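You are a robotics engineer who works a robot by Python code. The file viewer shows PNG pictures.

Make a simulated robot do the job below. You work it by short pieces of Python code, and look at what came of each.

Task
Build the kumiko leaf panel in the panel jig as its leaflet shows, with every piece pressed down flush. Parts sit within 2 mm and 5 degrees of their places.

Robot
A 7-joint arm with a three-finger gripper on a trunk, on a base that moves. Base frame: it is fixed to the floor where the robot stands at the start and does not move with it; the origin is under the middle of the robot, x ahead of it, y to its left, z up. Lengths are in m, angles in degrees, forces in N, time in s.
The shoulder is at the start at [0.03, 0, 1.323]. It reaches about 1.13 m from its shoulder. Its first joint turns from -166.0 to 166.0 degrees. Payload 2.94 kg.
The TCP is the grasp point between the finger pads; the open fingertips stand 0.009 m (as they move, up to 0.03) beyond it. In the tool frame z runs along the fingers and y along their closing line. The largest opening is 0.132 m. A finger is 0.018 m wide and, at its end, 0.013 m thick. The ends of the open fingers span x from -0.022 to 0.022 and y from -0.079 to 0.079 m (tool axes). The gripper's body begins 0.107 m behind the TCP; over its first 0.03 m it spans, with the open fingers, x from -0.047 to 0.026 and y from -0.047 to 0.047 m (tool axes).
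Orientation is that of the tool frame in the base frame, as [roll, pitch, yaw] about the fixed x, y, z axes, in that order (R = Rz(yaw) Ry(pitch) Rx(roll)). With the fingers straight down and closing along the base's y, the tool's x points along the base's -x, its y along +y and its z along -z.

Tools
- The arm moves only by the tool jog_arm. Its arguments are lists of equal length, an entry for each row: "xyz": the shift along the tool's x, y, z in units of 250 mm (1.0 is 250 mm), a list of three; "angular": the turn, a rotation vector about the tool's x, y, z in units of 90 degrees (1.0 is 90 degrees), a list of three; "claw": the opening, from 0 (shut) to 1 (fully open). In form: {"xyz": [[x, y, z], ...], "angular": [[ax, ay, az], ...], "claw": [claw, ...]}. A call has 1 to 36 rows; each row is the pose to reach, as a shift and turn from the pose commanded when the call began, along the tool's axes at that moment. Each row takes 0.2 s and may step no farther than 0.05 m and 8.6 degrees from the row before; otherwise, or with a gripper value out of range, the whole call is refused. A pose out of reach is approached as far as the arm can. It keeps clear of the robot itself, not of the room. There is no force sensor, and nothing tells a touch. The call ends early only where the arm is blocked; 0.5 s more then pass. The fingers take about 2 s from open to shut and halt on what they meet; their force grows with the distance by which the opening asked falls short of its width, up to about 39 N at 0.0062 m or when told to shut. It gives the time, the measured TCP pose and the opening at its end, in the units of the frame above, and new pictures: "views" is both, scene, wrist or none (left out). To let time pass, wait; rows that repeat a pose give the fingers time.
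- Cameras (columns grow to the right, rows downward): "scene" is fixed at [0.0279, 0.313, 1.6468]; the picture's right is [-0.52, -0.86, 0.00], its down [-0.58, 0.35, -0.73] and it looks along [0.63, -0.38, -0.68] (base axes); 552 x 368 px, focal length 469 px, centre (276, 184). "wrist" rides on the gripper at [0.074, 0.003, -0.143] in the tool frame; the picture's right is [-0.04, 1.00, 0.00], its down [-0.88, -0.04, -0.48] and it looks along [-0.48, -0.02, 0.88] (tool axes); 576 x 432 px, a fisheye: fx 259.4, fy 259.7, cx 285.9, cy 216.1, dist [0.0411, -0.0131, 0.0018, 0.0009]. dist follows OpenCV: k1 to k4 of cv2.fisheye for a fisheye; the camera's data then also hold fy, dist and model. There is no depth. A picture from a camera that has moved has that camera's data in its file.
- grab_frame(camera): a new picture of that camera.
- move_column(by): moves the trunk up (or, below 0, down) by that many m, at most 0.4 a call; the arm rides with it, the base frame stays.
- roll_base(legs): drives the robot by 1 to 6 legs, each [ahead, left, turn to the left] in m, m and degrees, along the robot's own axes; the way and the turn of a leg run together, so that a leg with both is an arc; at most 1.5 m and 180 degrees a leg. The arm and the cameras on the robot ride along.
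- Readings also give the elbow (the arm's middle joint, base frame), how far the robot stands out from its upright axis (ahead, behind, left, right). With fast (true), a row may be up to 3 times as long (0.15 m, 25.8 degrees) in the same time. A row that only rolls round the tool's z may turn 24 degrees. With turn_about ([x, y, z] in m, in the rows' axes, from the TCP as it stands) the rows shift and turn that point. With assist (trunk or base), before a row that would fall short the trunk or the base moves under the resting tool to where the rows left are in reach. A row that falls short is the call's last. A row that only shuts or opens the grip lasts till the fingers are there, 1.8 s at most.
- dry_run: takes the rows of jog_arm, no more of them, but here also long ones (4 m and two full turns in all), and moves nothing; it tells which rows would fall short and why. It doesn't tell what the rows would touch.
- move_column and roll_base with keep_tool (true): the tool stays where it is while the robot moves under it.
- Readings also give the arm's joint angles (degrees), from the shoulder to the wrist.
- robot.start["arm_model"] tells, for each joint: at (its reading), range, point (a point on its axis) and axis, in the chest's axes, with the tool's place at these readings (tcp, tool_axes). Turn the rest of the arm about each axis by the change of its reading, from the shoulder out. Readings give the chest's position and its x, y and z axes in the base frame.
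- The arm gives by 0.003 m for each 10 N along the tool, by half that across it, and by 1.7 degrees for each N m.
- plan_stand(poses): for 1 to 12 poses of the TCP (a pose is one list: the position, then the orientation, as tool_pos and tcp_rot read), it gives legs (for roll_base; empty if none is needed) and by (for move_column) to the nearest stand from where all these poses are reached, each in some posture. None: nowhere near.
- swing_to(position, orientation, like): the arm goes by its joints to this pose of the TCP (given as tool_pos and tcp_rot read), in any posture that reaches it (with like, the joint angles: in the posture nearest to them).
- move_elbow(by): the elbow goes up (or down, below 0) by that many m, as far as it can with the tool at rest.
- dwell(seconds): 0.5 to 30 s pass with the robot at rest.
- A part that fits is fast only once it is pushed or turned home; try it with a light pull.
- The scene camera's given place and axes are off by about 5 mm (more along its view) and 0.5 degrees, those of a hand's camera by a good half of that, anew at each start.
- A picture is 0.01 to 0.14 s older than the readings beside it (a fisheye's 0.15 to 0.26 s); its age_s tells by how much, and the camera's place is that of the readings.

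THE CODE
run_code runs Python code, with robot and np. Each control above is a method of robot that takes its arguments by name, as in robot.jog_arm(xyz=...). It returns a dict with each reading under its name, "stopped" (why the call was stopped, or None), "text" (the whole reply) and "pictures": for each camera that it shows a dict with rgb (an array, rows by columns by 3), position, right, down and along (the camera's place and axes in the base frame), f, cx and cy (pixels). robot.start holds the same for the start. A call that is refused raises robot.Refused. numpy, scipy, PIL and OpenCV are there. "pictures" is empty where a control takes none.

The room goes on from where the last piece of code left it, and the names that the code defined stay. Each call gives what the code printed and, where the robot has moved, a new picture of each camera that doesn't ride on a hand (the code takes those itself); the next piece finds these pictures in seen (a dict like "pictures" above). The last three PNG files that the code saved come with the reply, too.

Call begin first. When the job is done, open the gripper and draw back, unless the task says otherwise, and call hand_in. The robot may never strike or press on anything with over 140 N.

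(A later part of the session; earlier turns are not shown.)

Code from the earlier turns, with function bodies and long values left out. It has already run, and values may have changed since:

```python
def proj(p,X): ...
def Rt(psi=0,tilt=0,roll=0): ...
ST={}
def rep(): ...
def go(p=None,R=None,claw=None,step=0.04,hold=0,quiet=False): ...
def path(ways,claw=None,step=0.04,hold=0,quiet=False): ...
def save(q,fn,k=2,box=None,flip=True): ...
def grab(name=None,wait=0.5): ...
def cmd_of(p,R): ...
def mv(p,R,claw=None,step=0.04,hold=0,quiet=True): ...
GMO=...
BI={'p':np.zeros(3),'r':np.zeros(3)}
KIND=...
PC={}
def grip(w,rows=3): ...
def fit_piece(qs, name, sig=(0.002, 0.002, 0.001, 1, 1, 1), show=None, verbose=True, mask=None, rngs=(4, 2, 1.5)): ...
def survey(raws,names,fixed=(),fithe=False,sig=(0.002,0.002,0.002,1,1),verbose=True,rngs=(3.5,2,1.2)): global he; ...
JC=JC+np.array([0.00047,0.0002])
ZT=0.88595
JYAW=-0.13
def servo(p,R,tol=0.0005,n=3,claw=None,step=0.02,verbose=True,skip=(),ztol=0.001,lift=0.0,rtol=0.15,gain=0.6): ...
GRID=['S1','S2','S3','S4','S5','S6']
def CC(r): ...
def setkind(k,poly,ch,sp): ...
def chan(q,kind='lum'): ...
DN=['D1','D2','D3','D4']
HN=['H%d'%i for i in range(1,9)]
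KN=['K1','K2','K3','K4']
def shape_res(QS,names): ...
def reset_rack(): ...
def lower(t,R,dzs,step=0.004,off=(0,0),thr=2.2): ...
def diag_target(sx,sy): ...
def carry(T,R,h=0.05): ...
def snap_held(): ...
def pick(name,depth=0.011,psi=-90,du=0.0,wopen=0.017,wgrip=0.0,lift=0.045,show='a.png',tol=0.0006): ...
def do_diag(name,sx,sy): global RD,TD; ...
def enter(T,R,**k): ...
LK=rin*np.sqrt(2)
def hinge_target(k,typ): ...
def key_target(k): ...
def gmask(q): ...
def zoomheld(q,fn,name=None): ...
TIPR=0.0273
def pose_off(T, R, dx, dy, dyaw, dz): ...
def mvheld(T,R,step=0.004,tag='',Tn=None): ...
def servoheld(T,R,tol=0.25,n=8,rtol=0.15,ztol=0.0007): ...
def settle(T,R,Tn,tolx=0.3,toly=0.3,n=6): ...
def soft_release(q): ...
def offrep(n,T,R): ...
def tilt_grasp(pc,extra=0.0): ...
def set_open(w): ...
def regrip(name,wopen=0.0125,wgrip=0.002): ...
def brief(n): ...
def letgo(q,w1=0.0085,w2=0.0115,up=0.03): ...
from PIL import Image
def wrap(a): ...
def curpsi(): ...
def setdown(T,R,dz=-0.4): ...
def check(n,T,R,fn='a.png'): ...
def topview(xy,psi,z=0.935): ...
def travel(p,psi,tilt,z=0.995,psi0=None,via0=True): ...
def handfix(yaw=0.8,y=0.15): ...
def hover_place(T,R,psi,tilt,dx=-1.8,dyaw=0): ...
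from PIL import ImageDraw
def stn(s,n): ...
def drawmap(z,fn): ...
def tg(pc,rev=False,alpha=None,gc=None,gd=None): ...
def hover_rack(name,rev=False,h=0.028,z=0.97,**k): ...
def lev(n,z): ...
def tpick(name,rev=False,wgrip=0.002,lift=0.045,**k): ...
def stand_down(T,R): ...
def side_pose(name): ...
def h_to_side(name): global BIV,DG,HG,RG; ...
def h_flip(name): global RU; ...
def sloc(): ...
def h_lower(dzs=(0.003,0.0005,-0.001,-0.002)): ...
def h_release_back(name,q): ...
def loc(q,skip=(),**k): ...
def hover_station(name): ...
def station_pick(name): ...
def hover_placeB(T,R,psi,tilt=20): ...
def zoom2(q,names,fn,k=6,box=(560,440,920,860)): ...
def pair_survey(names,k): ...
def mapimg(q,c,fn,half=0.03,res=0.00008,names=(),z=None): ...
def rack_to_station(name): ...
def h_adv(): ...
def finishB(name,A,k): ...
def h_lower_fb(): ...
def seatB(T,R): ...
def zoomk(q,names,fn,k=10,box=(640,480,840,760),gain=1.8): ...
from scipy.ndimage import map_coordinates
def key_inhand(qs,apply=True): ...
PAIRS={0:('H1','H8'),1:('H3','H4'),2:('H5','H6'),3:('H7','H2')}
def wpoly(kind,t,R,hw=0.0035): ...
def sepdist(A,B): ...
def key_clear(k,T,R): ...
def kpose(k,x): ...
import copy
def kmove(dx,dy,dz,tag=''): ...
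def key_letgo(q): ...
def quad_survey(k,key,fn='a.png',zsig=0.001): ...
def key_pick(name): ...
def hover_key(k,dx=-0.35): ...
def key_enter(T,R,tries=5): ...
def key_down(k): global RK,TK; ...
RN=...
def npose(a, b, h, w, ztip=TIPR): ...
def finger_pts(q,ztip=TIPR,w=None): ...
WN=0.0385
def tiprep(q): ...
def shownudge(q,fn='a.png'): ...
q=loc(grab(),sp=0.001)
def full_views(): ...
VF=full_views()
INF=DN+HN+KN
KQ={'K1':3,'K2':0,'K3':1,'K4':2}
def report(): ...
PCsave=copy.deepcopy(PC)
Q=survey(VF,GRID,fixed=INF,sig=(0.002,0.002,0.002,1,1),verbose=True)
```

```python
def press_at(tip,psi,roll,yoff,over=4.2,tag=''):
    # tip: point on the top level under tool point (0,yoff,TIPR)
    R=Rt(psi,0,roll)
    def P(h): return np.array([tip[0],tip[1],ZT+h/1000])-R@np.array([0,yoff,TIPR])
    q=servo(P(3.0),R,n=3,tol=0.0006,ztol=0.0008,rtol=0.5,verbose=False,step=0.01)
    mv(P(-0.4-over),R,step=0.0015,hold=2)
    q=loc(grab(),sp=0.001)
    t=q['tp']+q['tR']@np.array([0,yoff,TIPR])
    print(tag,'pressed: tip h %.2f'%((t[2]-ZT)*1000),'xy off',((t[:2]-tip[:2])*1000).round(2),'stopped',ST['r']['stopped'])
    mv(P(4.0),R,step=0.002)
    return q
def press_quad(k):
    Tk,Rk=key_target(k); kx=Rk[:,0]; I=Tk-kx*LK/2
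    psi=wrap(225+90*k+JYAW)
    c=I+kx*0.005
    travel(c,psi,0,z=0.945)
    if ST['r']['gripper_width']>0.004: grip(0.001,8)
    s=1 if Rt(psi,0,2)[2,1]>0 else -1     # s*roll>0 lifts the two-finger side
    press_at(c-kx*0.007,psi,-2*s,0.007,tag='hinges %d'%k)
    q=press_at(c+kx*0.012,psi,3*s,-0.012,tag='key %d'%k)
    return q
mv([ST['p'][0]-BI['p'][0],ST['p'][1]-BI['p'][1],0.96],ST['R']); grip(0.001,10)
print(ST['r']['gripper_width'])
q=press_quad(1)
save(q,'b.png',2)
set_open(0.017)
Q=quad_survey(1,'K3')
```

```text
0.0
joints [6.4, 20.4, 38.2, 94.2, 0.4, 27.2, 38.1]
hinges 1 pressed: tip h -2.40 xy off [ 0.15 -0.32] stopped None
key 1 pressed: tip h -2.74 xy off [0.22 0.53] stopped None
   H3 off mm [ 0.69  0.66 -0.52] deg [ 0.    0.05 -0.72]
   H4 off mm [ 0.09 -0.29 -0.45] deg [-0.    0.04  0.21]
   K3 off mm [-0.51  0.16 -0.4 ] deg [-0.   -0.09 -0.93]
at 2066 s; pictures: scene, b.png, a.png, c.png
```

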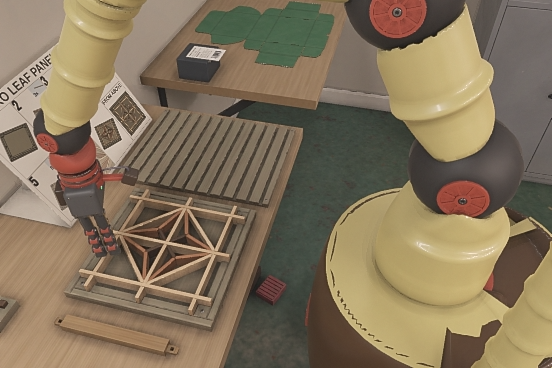

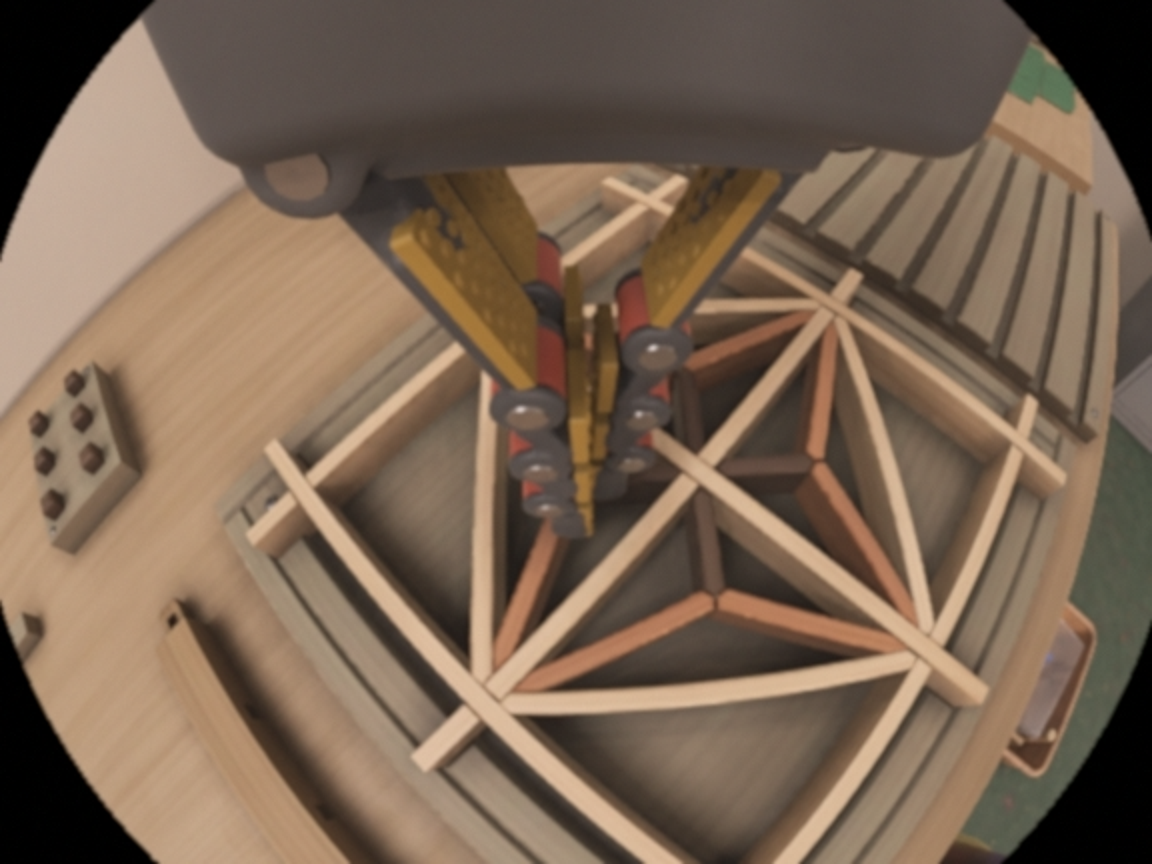

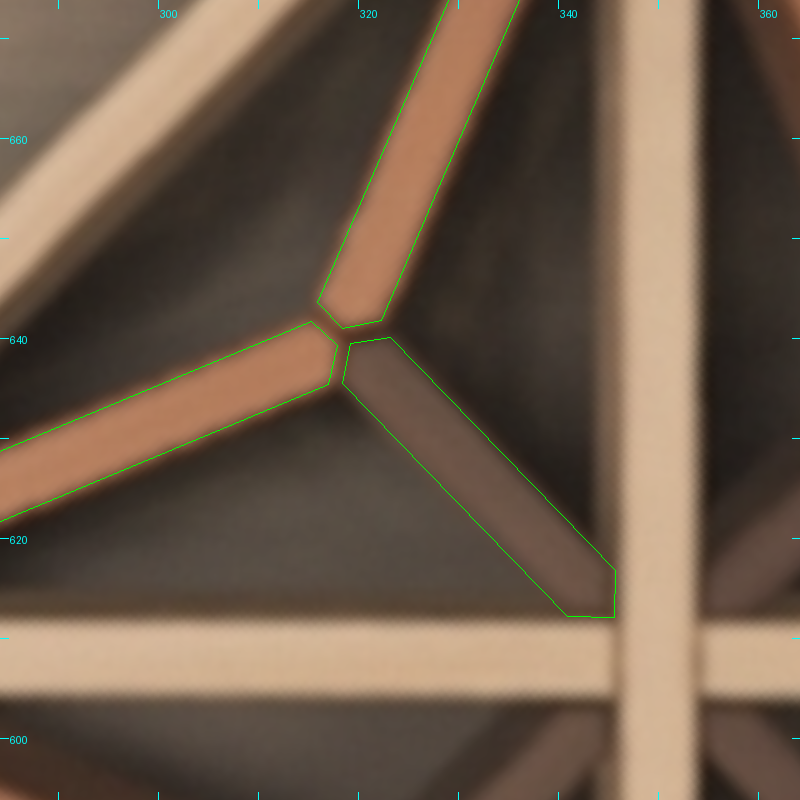

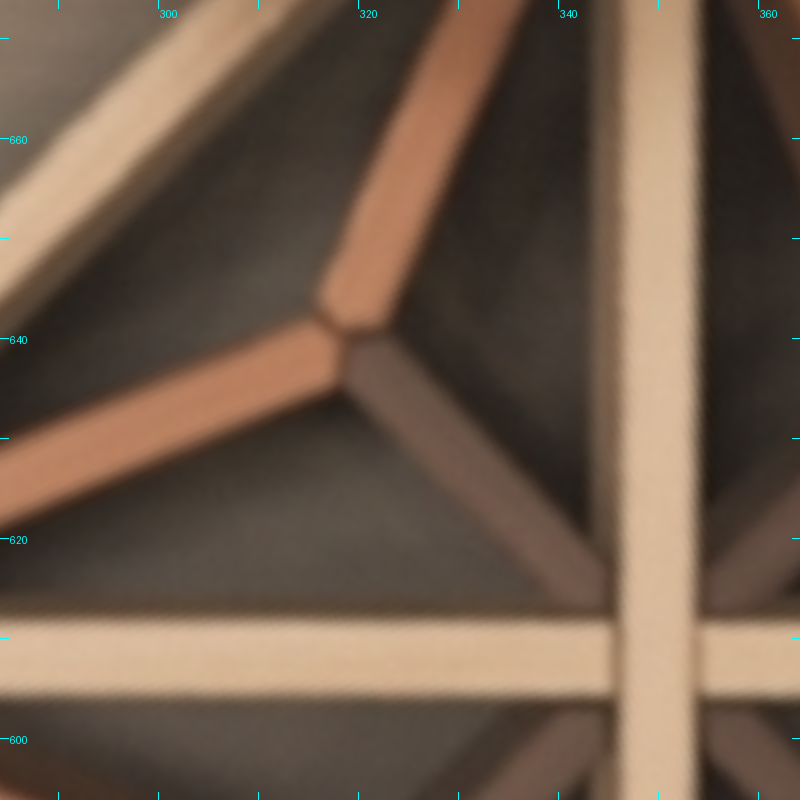

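```python
for k in (2,3,0):
    a=ST['p']-BI['p']; mv([a[0],a[1],0.945],ST['R'])
    if ST['r']['gripper_width']>0.004: grip(0.001,8)
    q=press_quad(k)
a=ST['p']-BI['p']; mv([a[0],a[1],0.96],ST['R'])
```

```text
joints [7.3, 15.4, 41.6, 101.0, 0.4, 21.9, -52.9]
hinges 2 pressed: tip h -2.34 xy off [0.1  0.66] stopped None
key 2 pressed: tip h -2.61 xy off [0.37 1.38] stopped None
joints [13.9, 16.3, 41.1, 99.8, 0.4, 22.6, -149.4]
hinges 3 pressed: tip h -2.49 xy off [-0.14  0.85] stopped None
key 3 pressed: tip h -2.85 xy off [-0.39  0.66] stopped None
joints [12.4, 21.9, 37.9, 92.8, 0.4, 27.0, 122.4]
hinges 0 pressed: tip h -2.38 xy off [0.06 0.67] stopped None
key 0 pressed: tip h -2.73 xy off [0.01 0.4 ] stopped None
at 2117 s; pictures: scene
```

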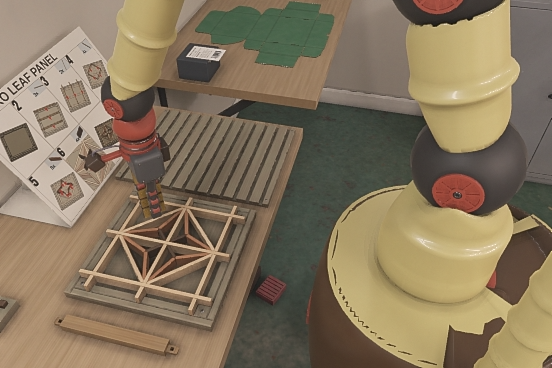

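```python
for n,psi in (('D2',-135),('D1',-45),('D4',-45),('D3',45)):
    c=PC[n]['t'].copy()
    travel(c,psi+JYAW,0,z=0.945)
    press_at(c,psi+JYAW,0,0.0,tag=n)
a=ST['p']-BI['p']; mv([a[0],a[1],0.96],ST['R'])
travel([JC[0],JC[1]],-45,0,z=0.97)
mv([JC[0],JC[1],0.97],Rt(-45,0),claw=1.0,hold=8)
VF=full_views()
Q=survey(VF,INF,fixed=GRID,sig=(0.002,0.002,0.002,1,2),verbose=True)
report()
mapimg(Q[0],JC,'a.png',half=0.07,res=0.00012)
mapimg(Q[0],JC,'b.png',half=0.07,res=0.00012,names=[{'kind':'key','t':key_target(k)[0],'R':key_target(k)[1]} for k in range(4)]+[{'kind':kd,'t':hinge_target(k,t)[0],'R':hinge_target(k,t)[1]} for k in range(4) for t,kd in (('A','hinge'),('B','hingeM'))])
```

```text
joints [14.6, 25.4, 36.0, 88.3, 0.4, 30.2, 119.6]
D2 pressed: tip h -2.56 xy off [0.67 0.28] stopped None
joints [3.5, 23.4, 37.3, 90.6, 0.2, 28.3, 41.5]
D1 pressed: tip h -2.62 xy off [-0.05  0.67] stopped None
joints [17.7, 14.1, 42.2, 102.6, 0.3, 20.7, 26.7]
D4 pressed: tip h -2.63 xy off [-0.4   0.27] stopped None
joints [4.0, 12.3, 43.0, 104.9, -0.3, 19.6, -48.7]
D3 pressed: tip h -2.50 xy off [-0.38 -0.14] stopped None
joints [9.9, 15.9, 39.0, 98.0, 0.0, 27.0, 34.9]
res 0.17 n 15755
   D1 jig xyz mm [-53.1   53.85  -0.43] yaw 45.21 slope 0.00
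   D2 jig xyz mm [54.01 52.74 -0.45] yaw 134.85 slope 0.08
   D3 jig xyz mm [-53.86 -53.27  -0.54] yaw 134.81 slope -0.02
   D4 jig xyz mm [ 53.08 -53.87  -0.4 ] yaw 44.96 slope 0.13
   H1 jig xyz mm [65.42 17.09 -0.54] yaw -22.71 slope -0.21
   H2 jig xyz mm [ 65.08 -17.64  -0.37] yaw 22.31 slope 0.02
   H3 jig xyz mm [-17.76  65.56  -0.46] yaw 67.02 slope 0.02
   H4 jig xyz mm [-64.6   17.53  -0.42] yaw -157.20 slope -0.05
   H5 jig xyz mm [-65.15 -17.48  -0.54] yaw 157.33 slope 0.10
   H6 jig xyz mm [-18.16 -64.21  -0.47] yaw -67.30 slope 0.15
   H7 jig xyz mm [ 17.18 -65.58  -0.4 ] yaw -112.19 slope -0.07
   H8 jig xyz mm [17.37 65.34 -0.41] yaw 112.34 slope -0.06
   K1 jig xyz mm [ 15.56 -15.86  -0.53] yaw 134.31 slope 0.75
   K2 jig xyz mm [16.28 15.39 -0.59] yaw -135.58 slope -0.99
   K3 jig xyz mm [-17.72  17.68  -0.46] yaw -46.23 slope 0.55
   K4 jig xyz mm [-17.18 -17.91  -0.1 ] yaw 44.99 slope 1.20
   H1 off mm [ 0.92  0.13 -0.54] deg [ 0.    0.21 -0.21]
   H8 off mm [ 0.73 -0.35 -0.41] deg [ 0.    0.06 -0.16]
   H3 off mm [ 0.79  0.8  -0.46] deg [ 0.   -0.02 -0.48]
   H4 off mm [-0.01 -0.21 -0.42] deg [0.   0.05 0.3 ]
   H5 off mm [ 0.51  0.38 -0.54] deg [ 0.   -0.1  -0.17]
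   H6 off mm [-0.61 -0.65 -0.47] deg [ 0.   -0.15  0.2 ]
   H7 off mm [ 1.03  0.27 -0.4 ] deg [0.   0.07 0.31]
   H2 off mm [ 0.39 -0.51 -0.37] deg [-0.01 -0.02 -0.19]
   K1 off mm [ 2.28  0.21 -0.53] deg [-0.   -0.75 -0.69]
   K2 off mm [ 2.11  0.63 -0.59] deg [ 0.02  0.99 -0.58]
   K3 off mm [-0.53 -0.03 -0.46] deg [-0.   -0.55 -1.23]
   K4 off mm [-0.31 -0.52 -0.1 ] deg [ 0.   -1.2  -0.01]
at 2196 s; pictures: scene, a.png, b.png
```

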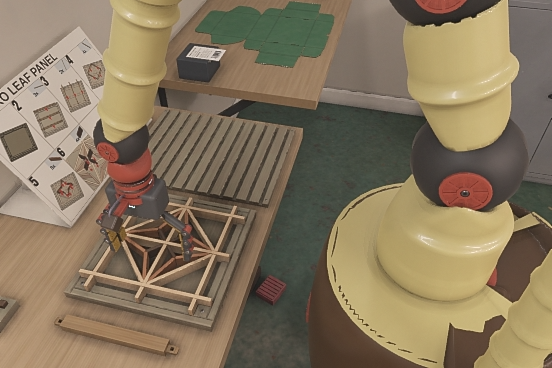

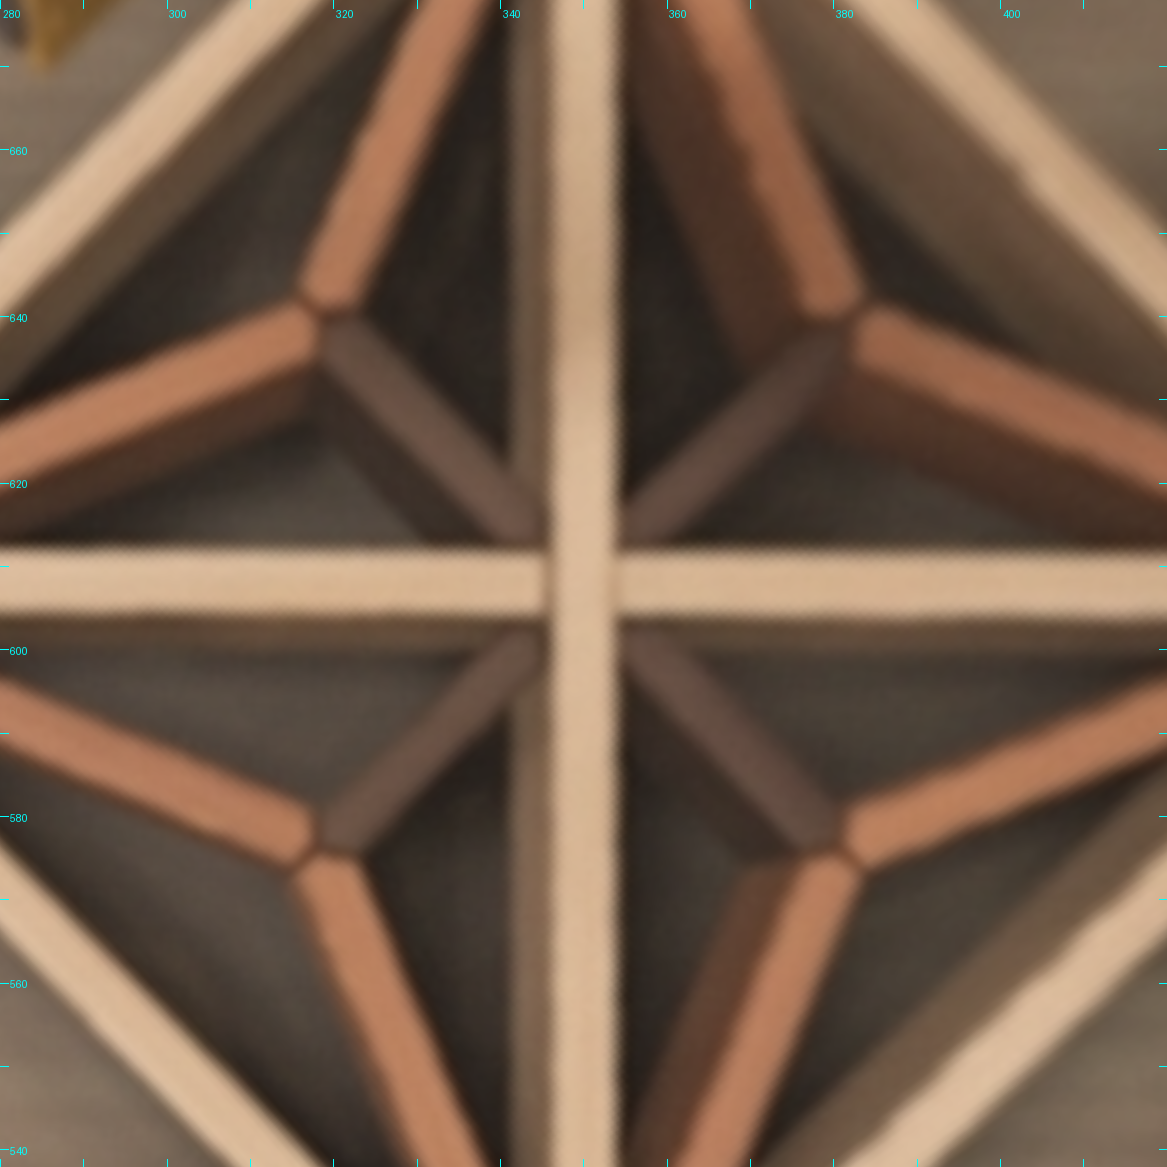

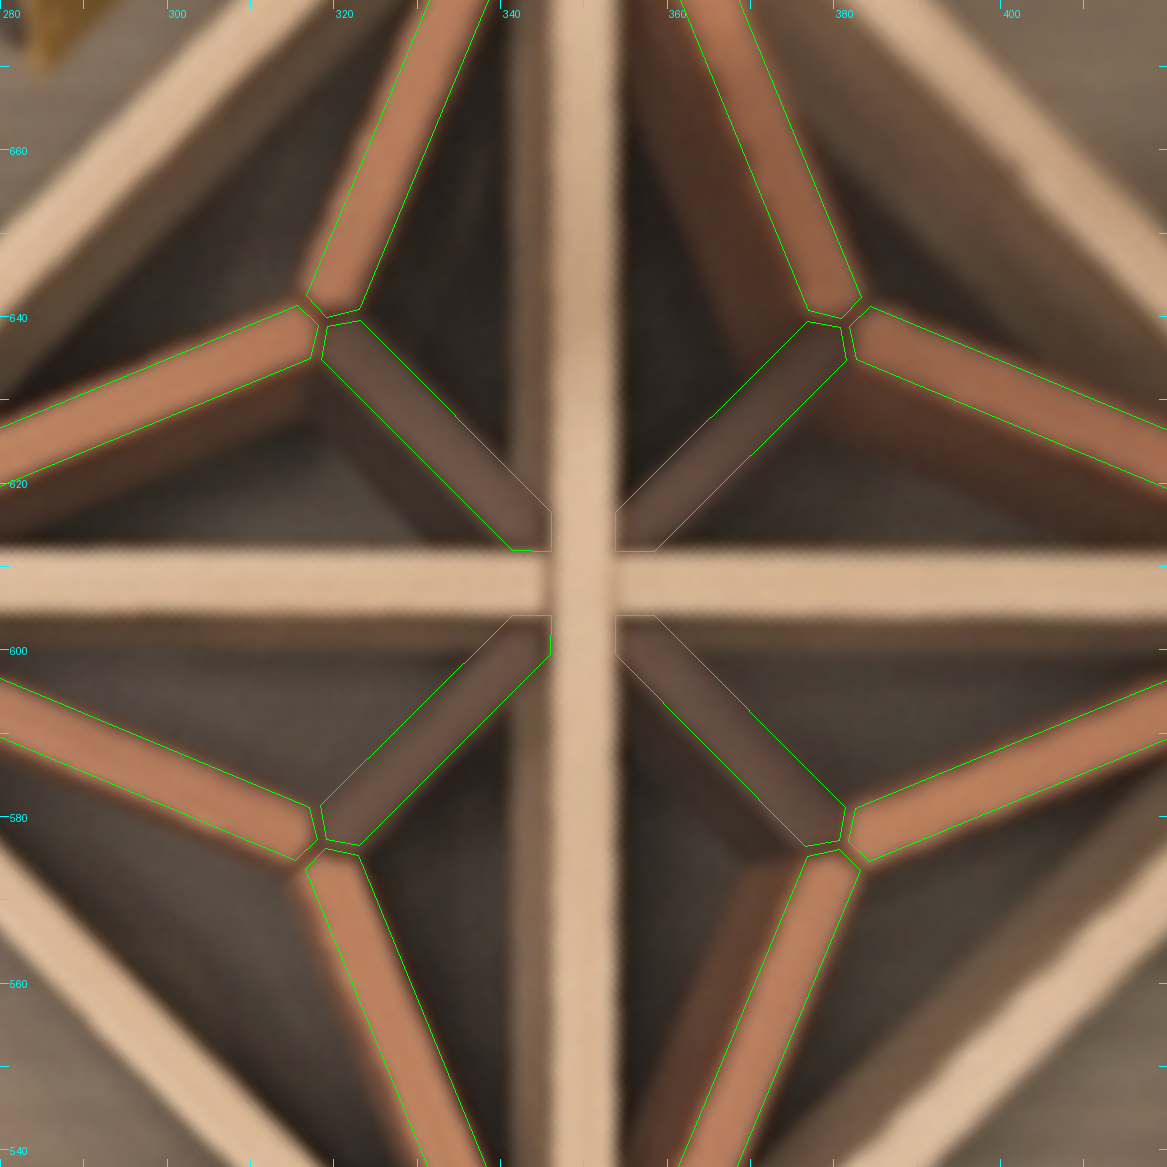

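```python
def sample(q,P):
    uv=proj(q,P); m=gmask(q)
    ok=~m[np.clip(uv[:,1].round().astype(int),0,431),np.clip(uv[:,0].round().astype(int),0,575)].astype(bool)
    v=np.stack([map_coordinates(q['rgb'][:,:,c].astype(float),[uv[:,1],uv[:,0]],order=3) for c in range(3)],1)
    return v,ok
from scipy.ndimage import gaussian_filter
tiles=[]
for n,k in (('K2',0),('K3',1),('K4',2),('K1',3)):
    T_,R_=key_target(k); res=0.00008
    xs=np.arange(-0.028,0.028,res); ys=np.arange(0.011,-0.011,-res)
    X_,Y_=np.meshgrid(xs,ys); P_=np.c_[X_.ravel(),Y_.ravel(),np.full(X_.size,-0.0003)]@R_.T+T_
    acc=0;ws=0
    for q in Q:
        v,ok=sample(q,P_)
        if ok.mean()>0.98: acc=acc+v;ws+=1
    im=(acc/ws).reshape(X_.shape+(3,))
    im=im+1.6*(im-gaussian_filter(im,(9,9,0)))
    I_=Image.fromarray(np.clip(255*(np.clip(im,0,255)/200)**0.8,0,255).astype(np.uint8)); d=ImageDraw.Draw(I_)
    for x,y in KIND['key']['poly']:
        px,py=(x+0.028)/res,(0.011-y)/res; d.ellipse([px-2,py-2,px+2,py+2],fill=(0,255,0))
    for mm in range(-26,27,2): d.line([((mm/1000+0.028)/res,0),((mm/1000+0.028)/res,8 if mm%10 else 16)],fill=(0,255,255))
    d.text((4,20),'%s (%d views)'%(n,ws),fill=(255,255,0)); tiles.append(np.array(I_))
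Image.fromarray(np.vstack(tiles)).save('a.png')
```

```text
at 2196 s; pictures: a.png
```

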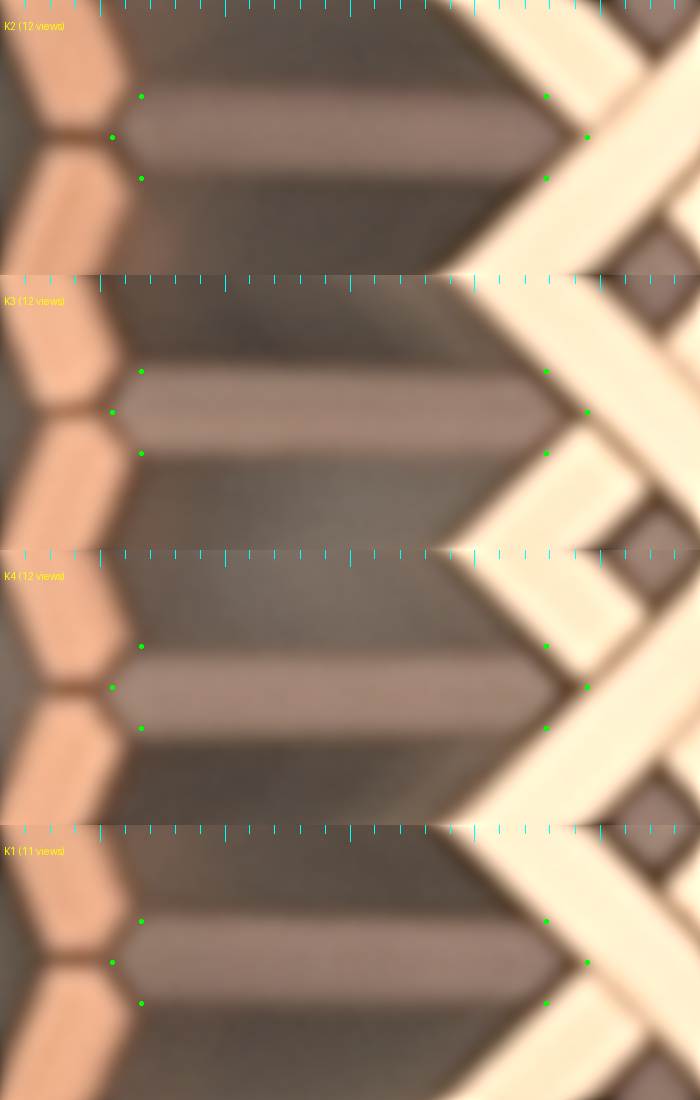

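```python
a=ST['p']-BI['p']
mv([a[0],a[1],1.0],ST['R'],claw=1.0)
travel([JC[0],JC[1]-0.02],0,0,z=1.03)
q=grab(); save(q,'a.png',2)
mv([0.40,0.50,1.10],Rt(0,0),claw=1.0)
robot.dwell(seconds=2); rep()
q=grab(); save(q,'b.png',2)
```

```text
joints [10.5, 8.5, 37.7, 102.5, 0.1, 31.2, -10.9]
t 2202.1 p [0.4018 0.5003 1.0998] err mm [3.4 1.  2. ] rot err [-0.1   0.1  -0.25] w 0.1316 q [19.8, -5.4, 35.6, 114.0, 0.2, 35.6, -20.1]
at 2205 s; pictures: scene, a.png, b.png
```

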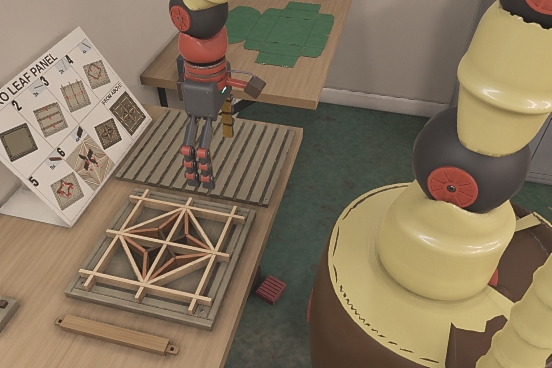

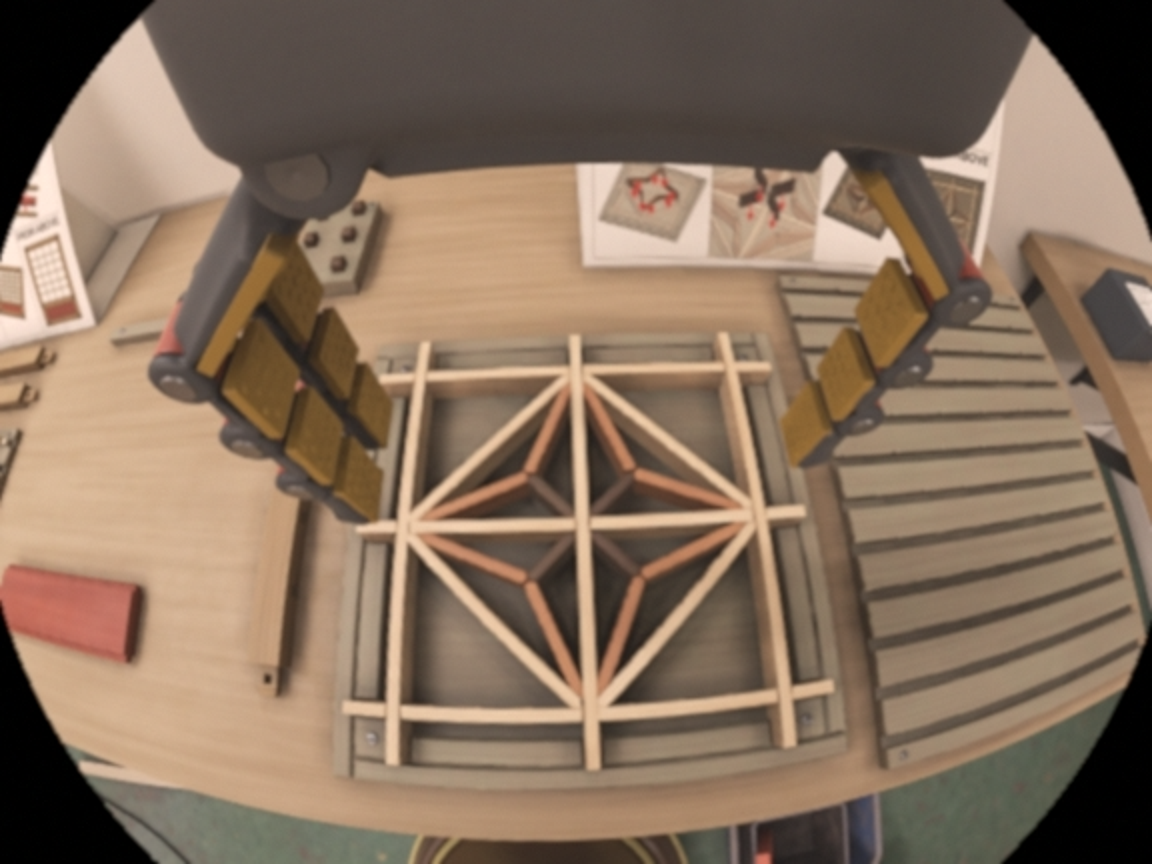

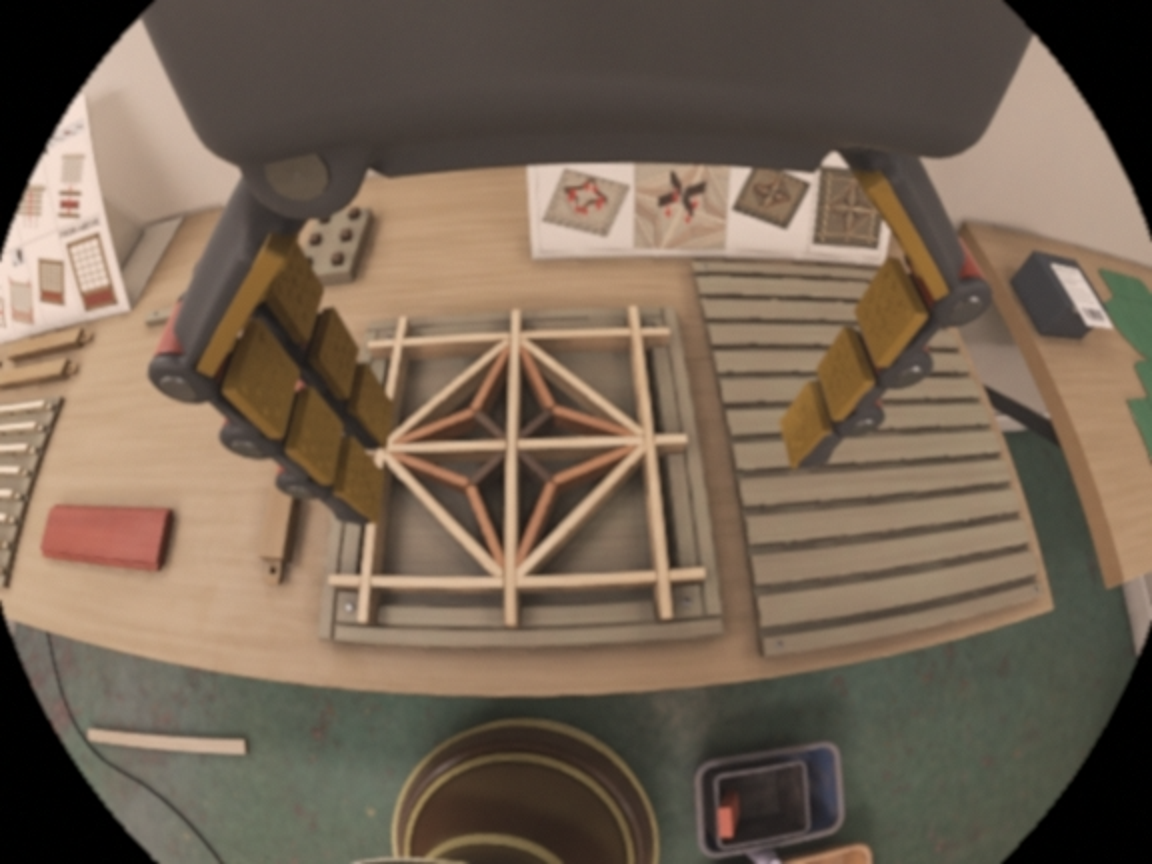

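Request:
hand_in()

```text
Handed in.
```

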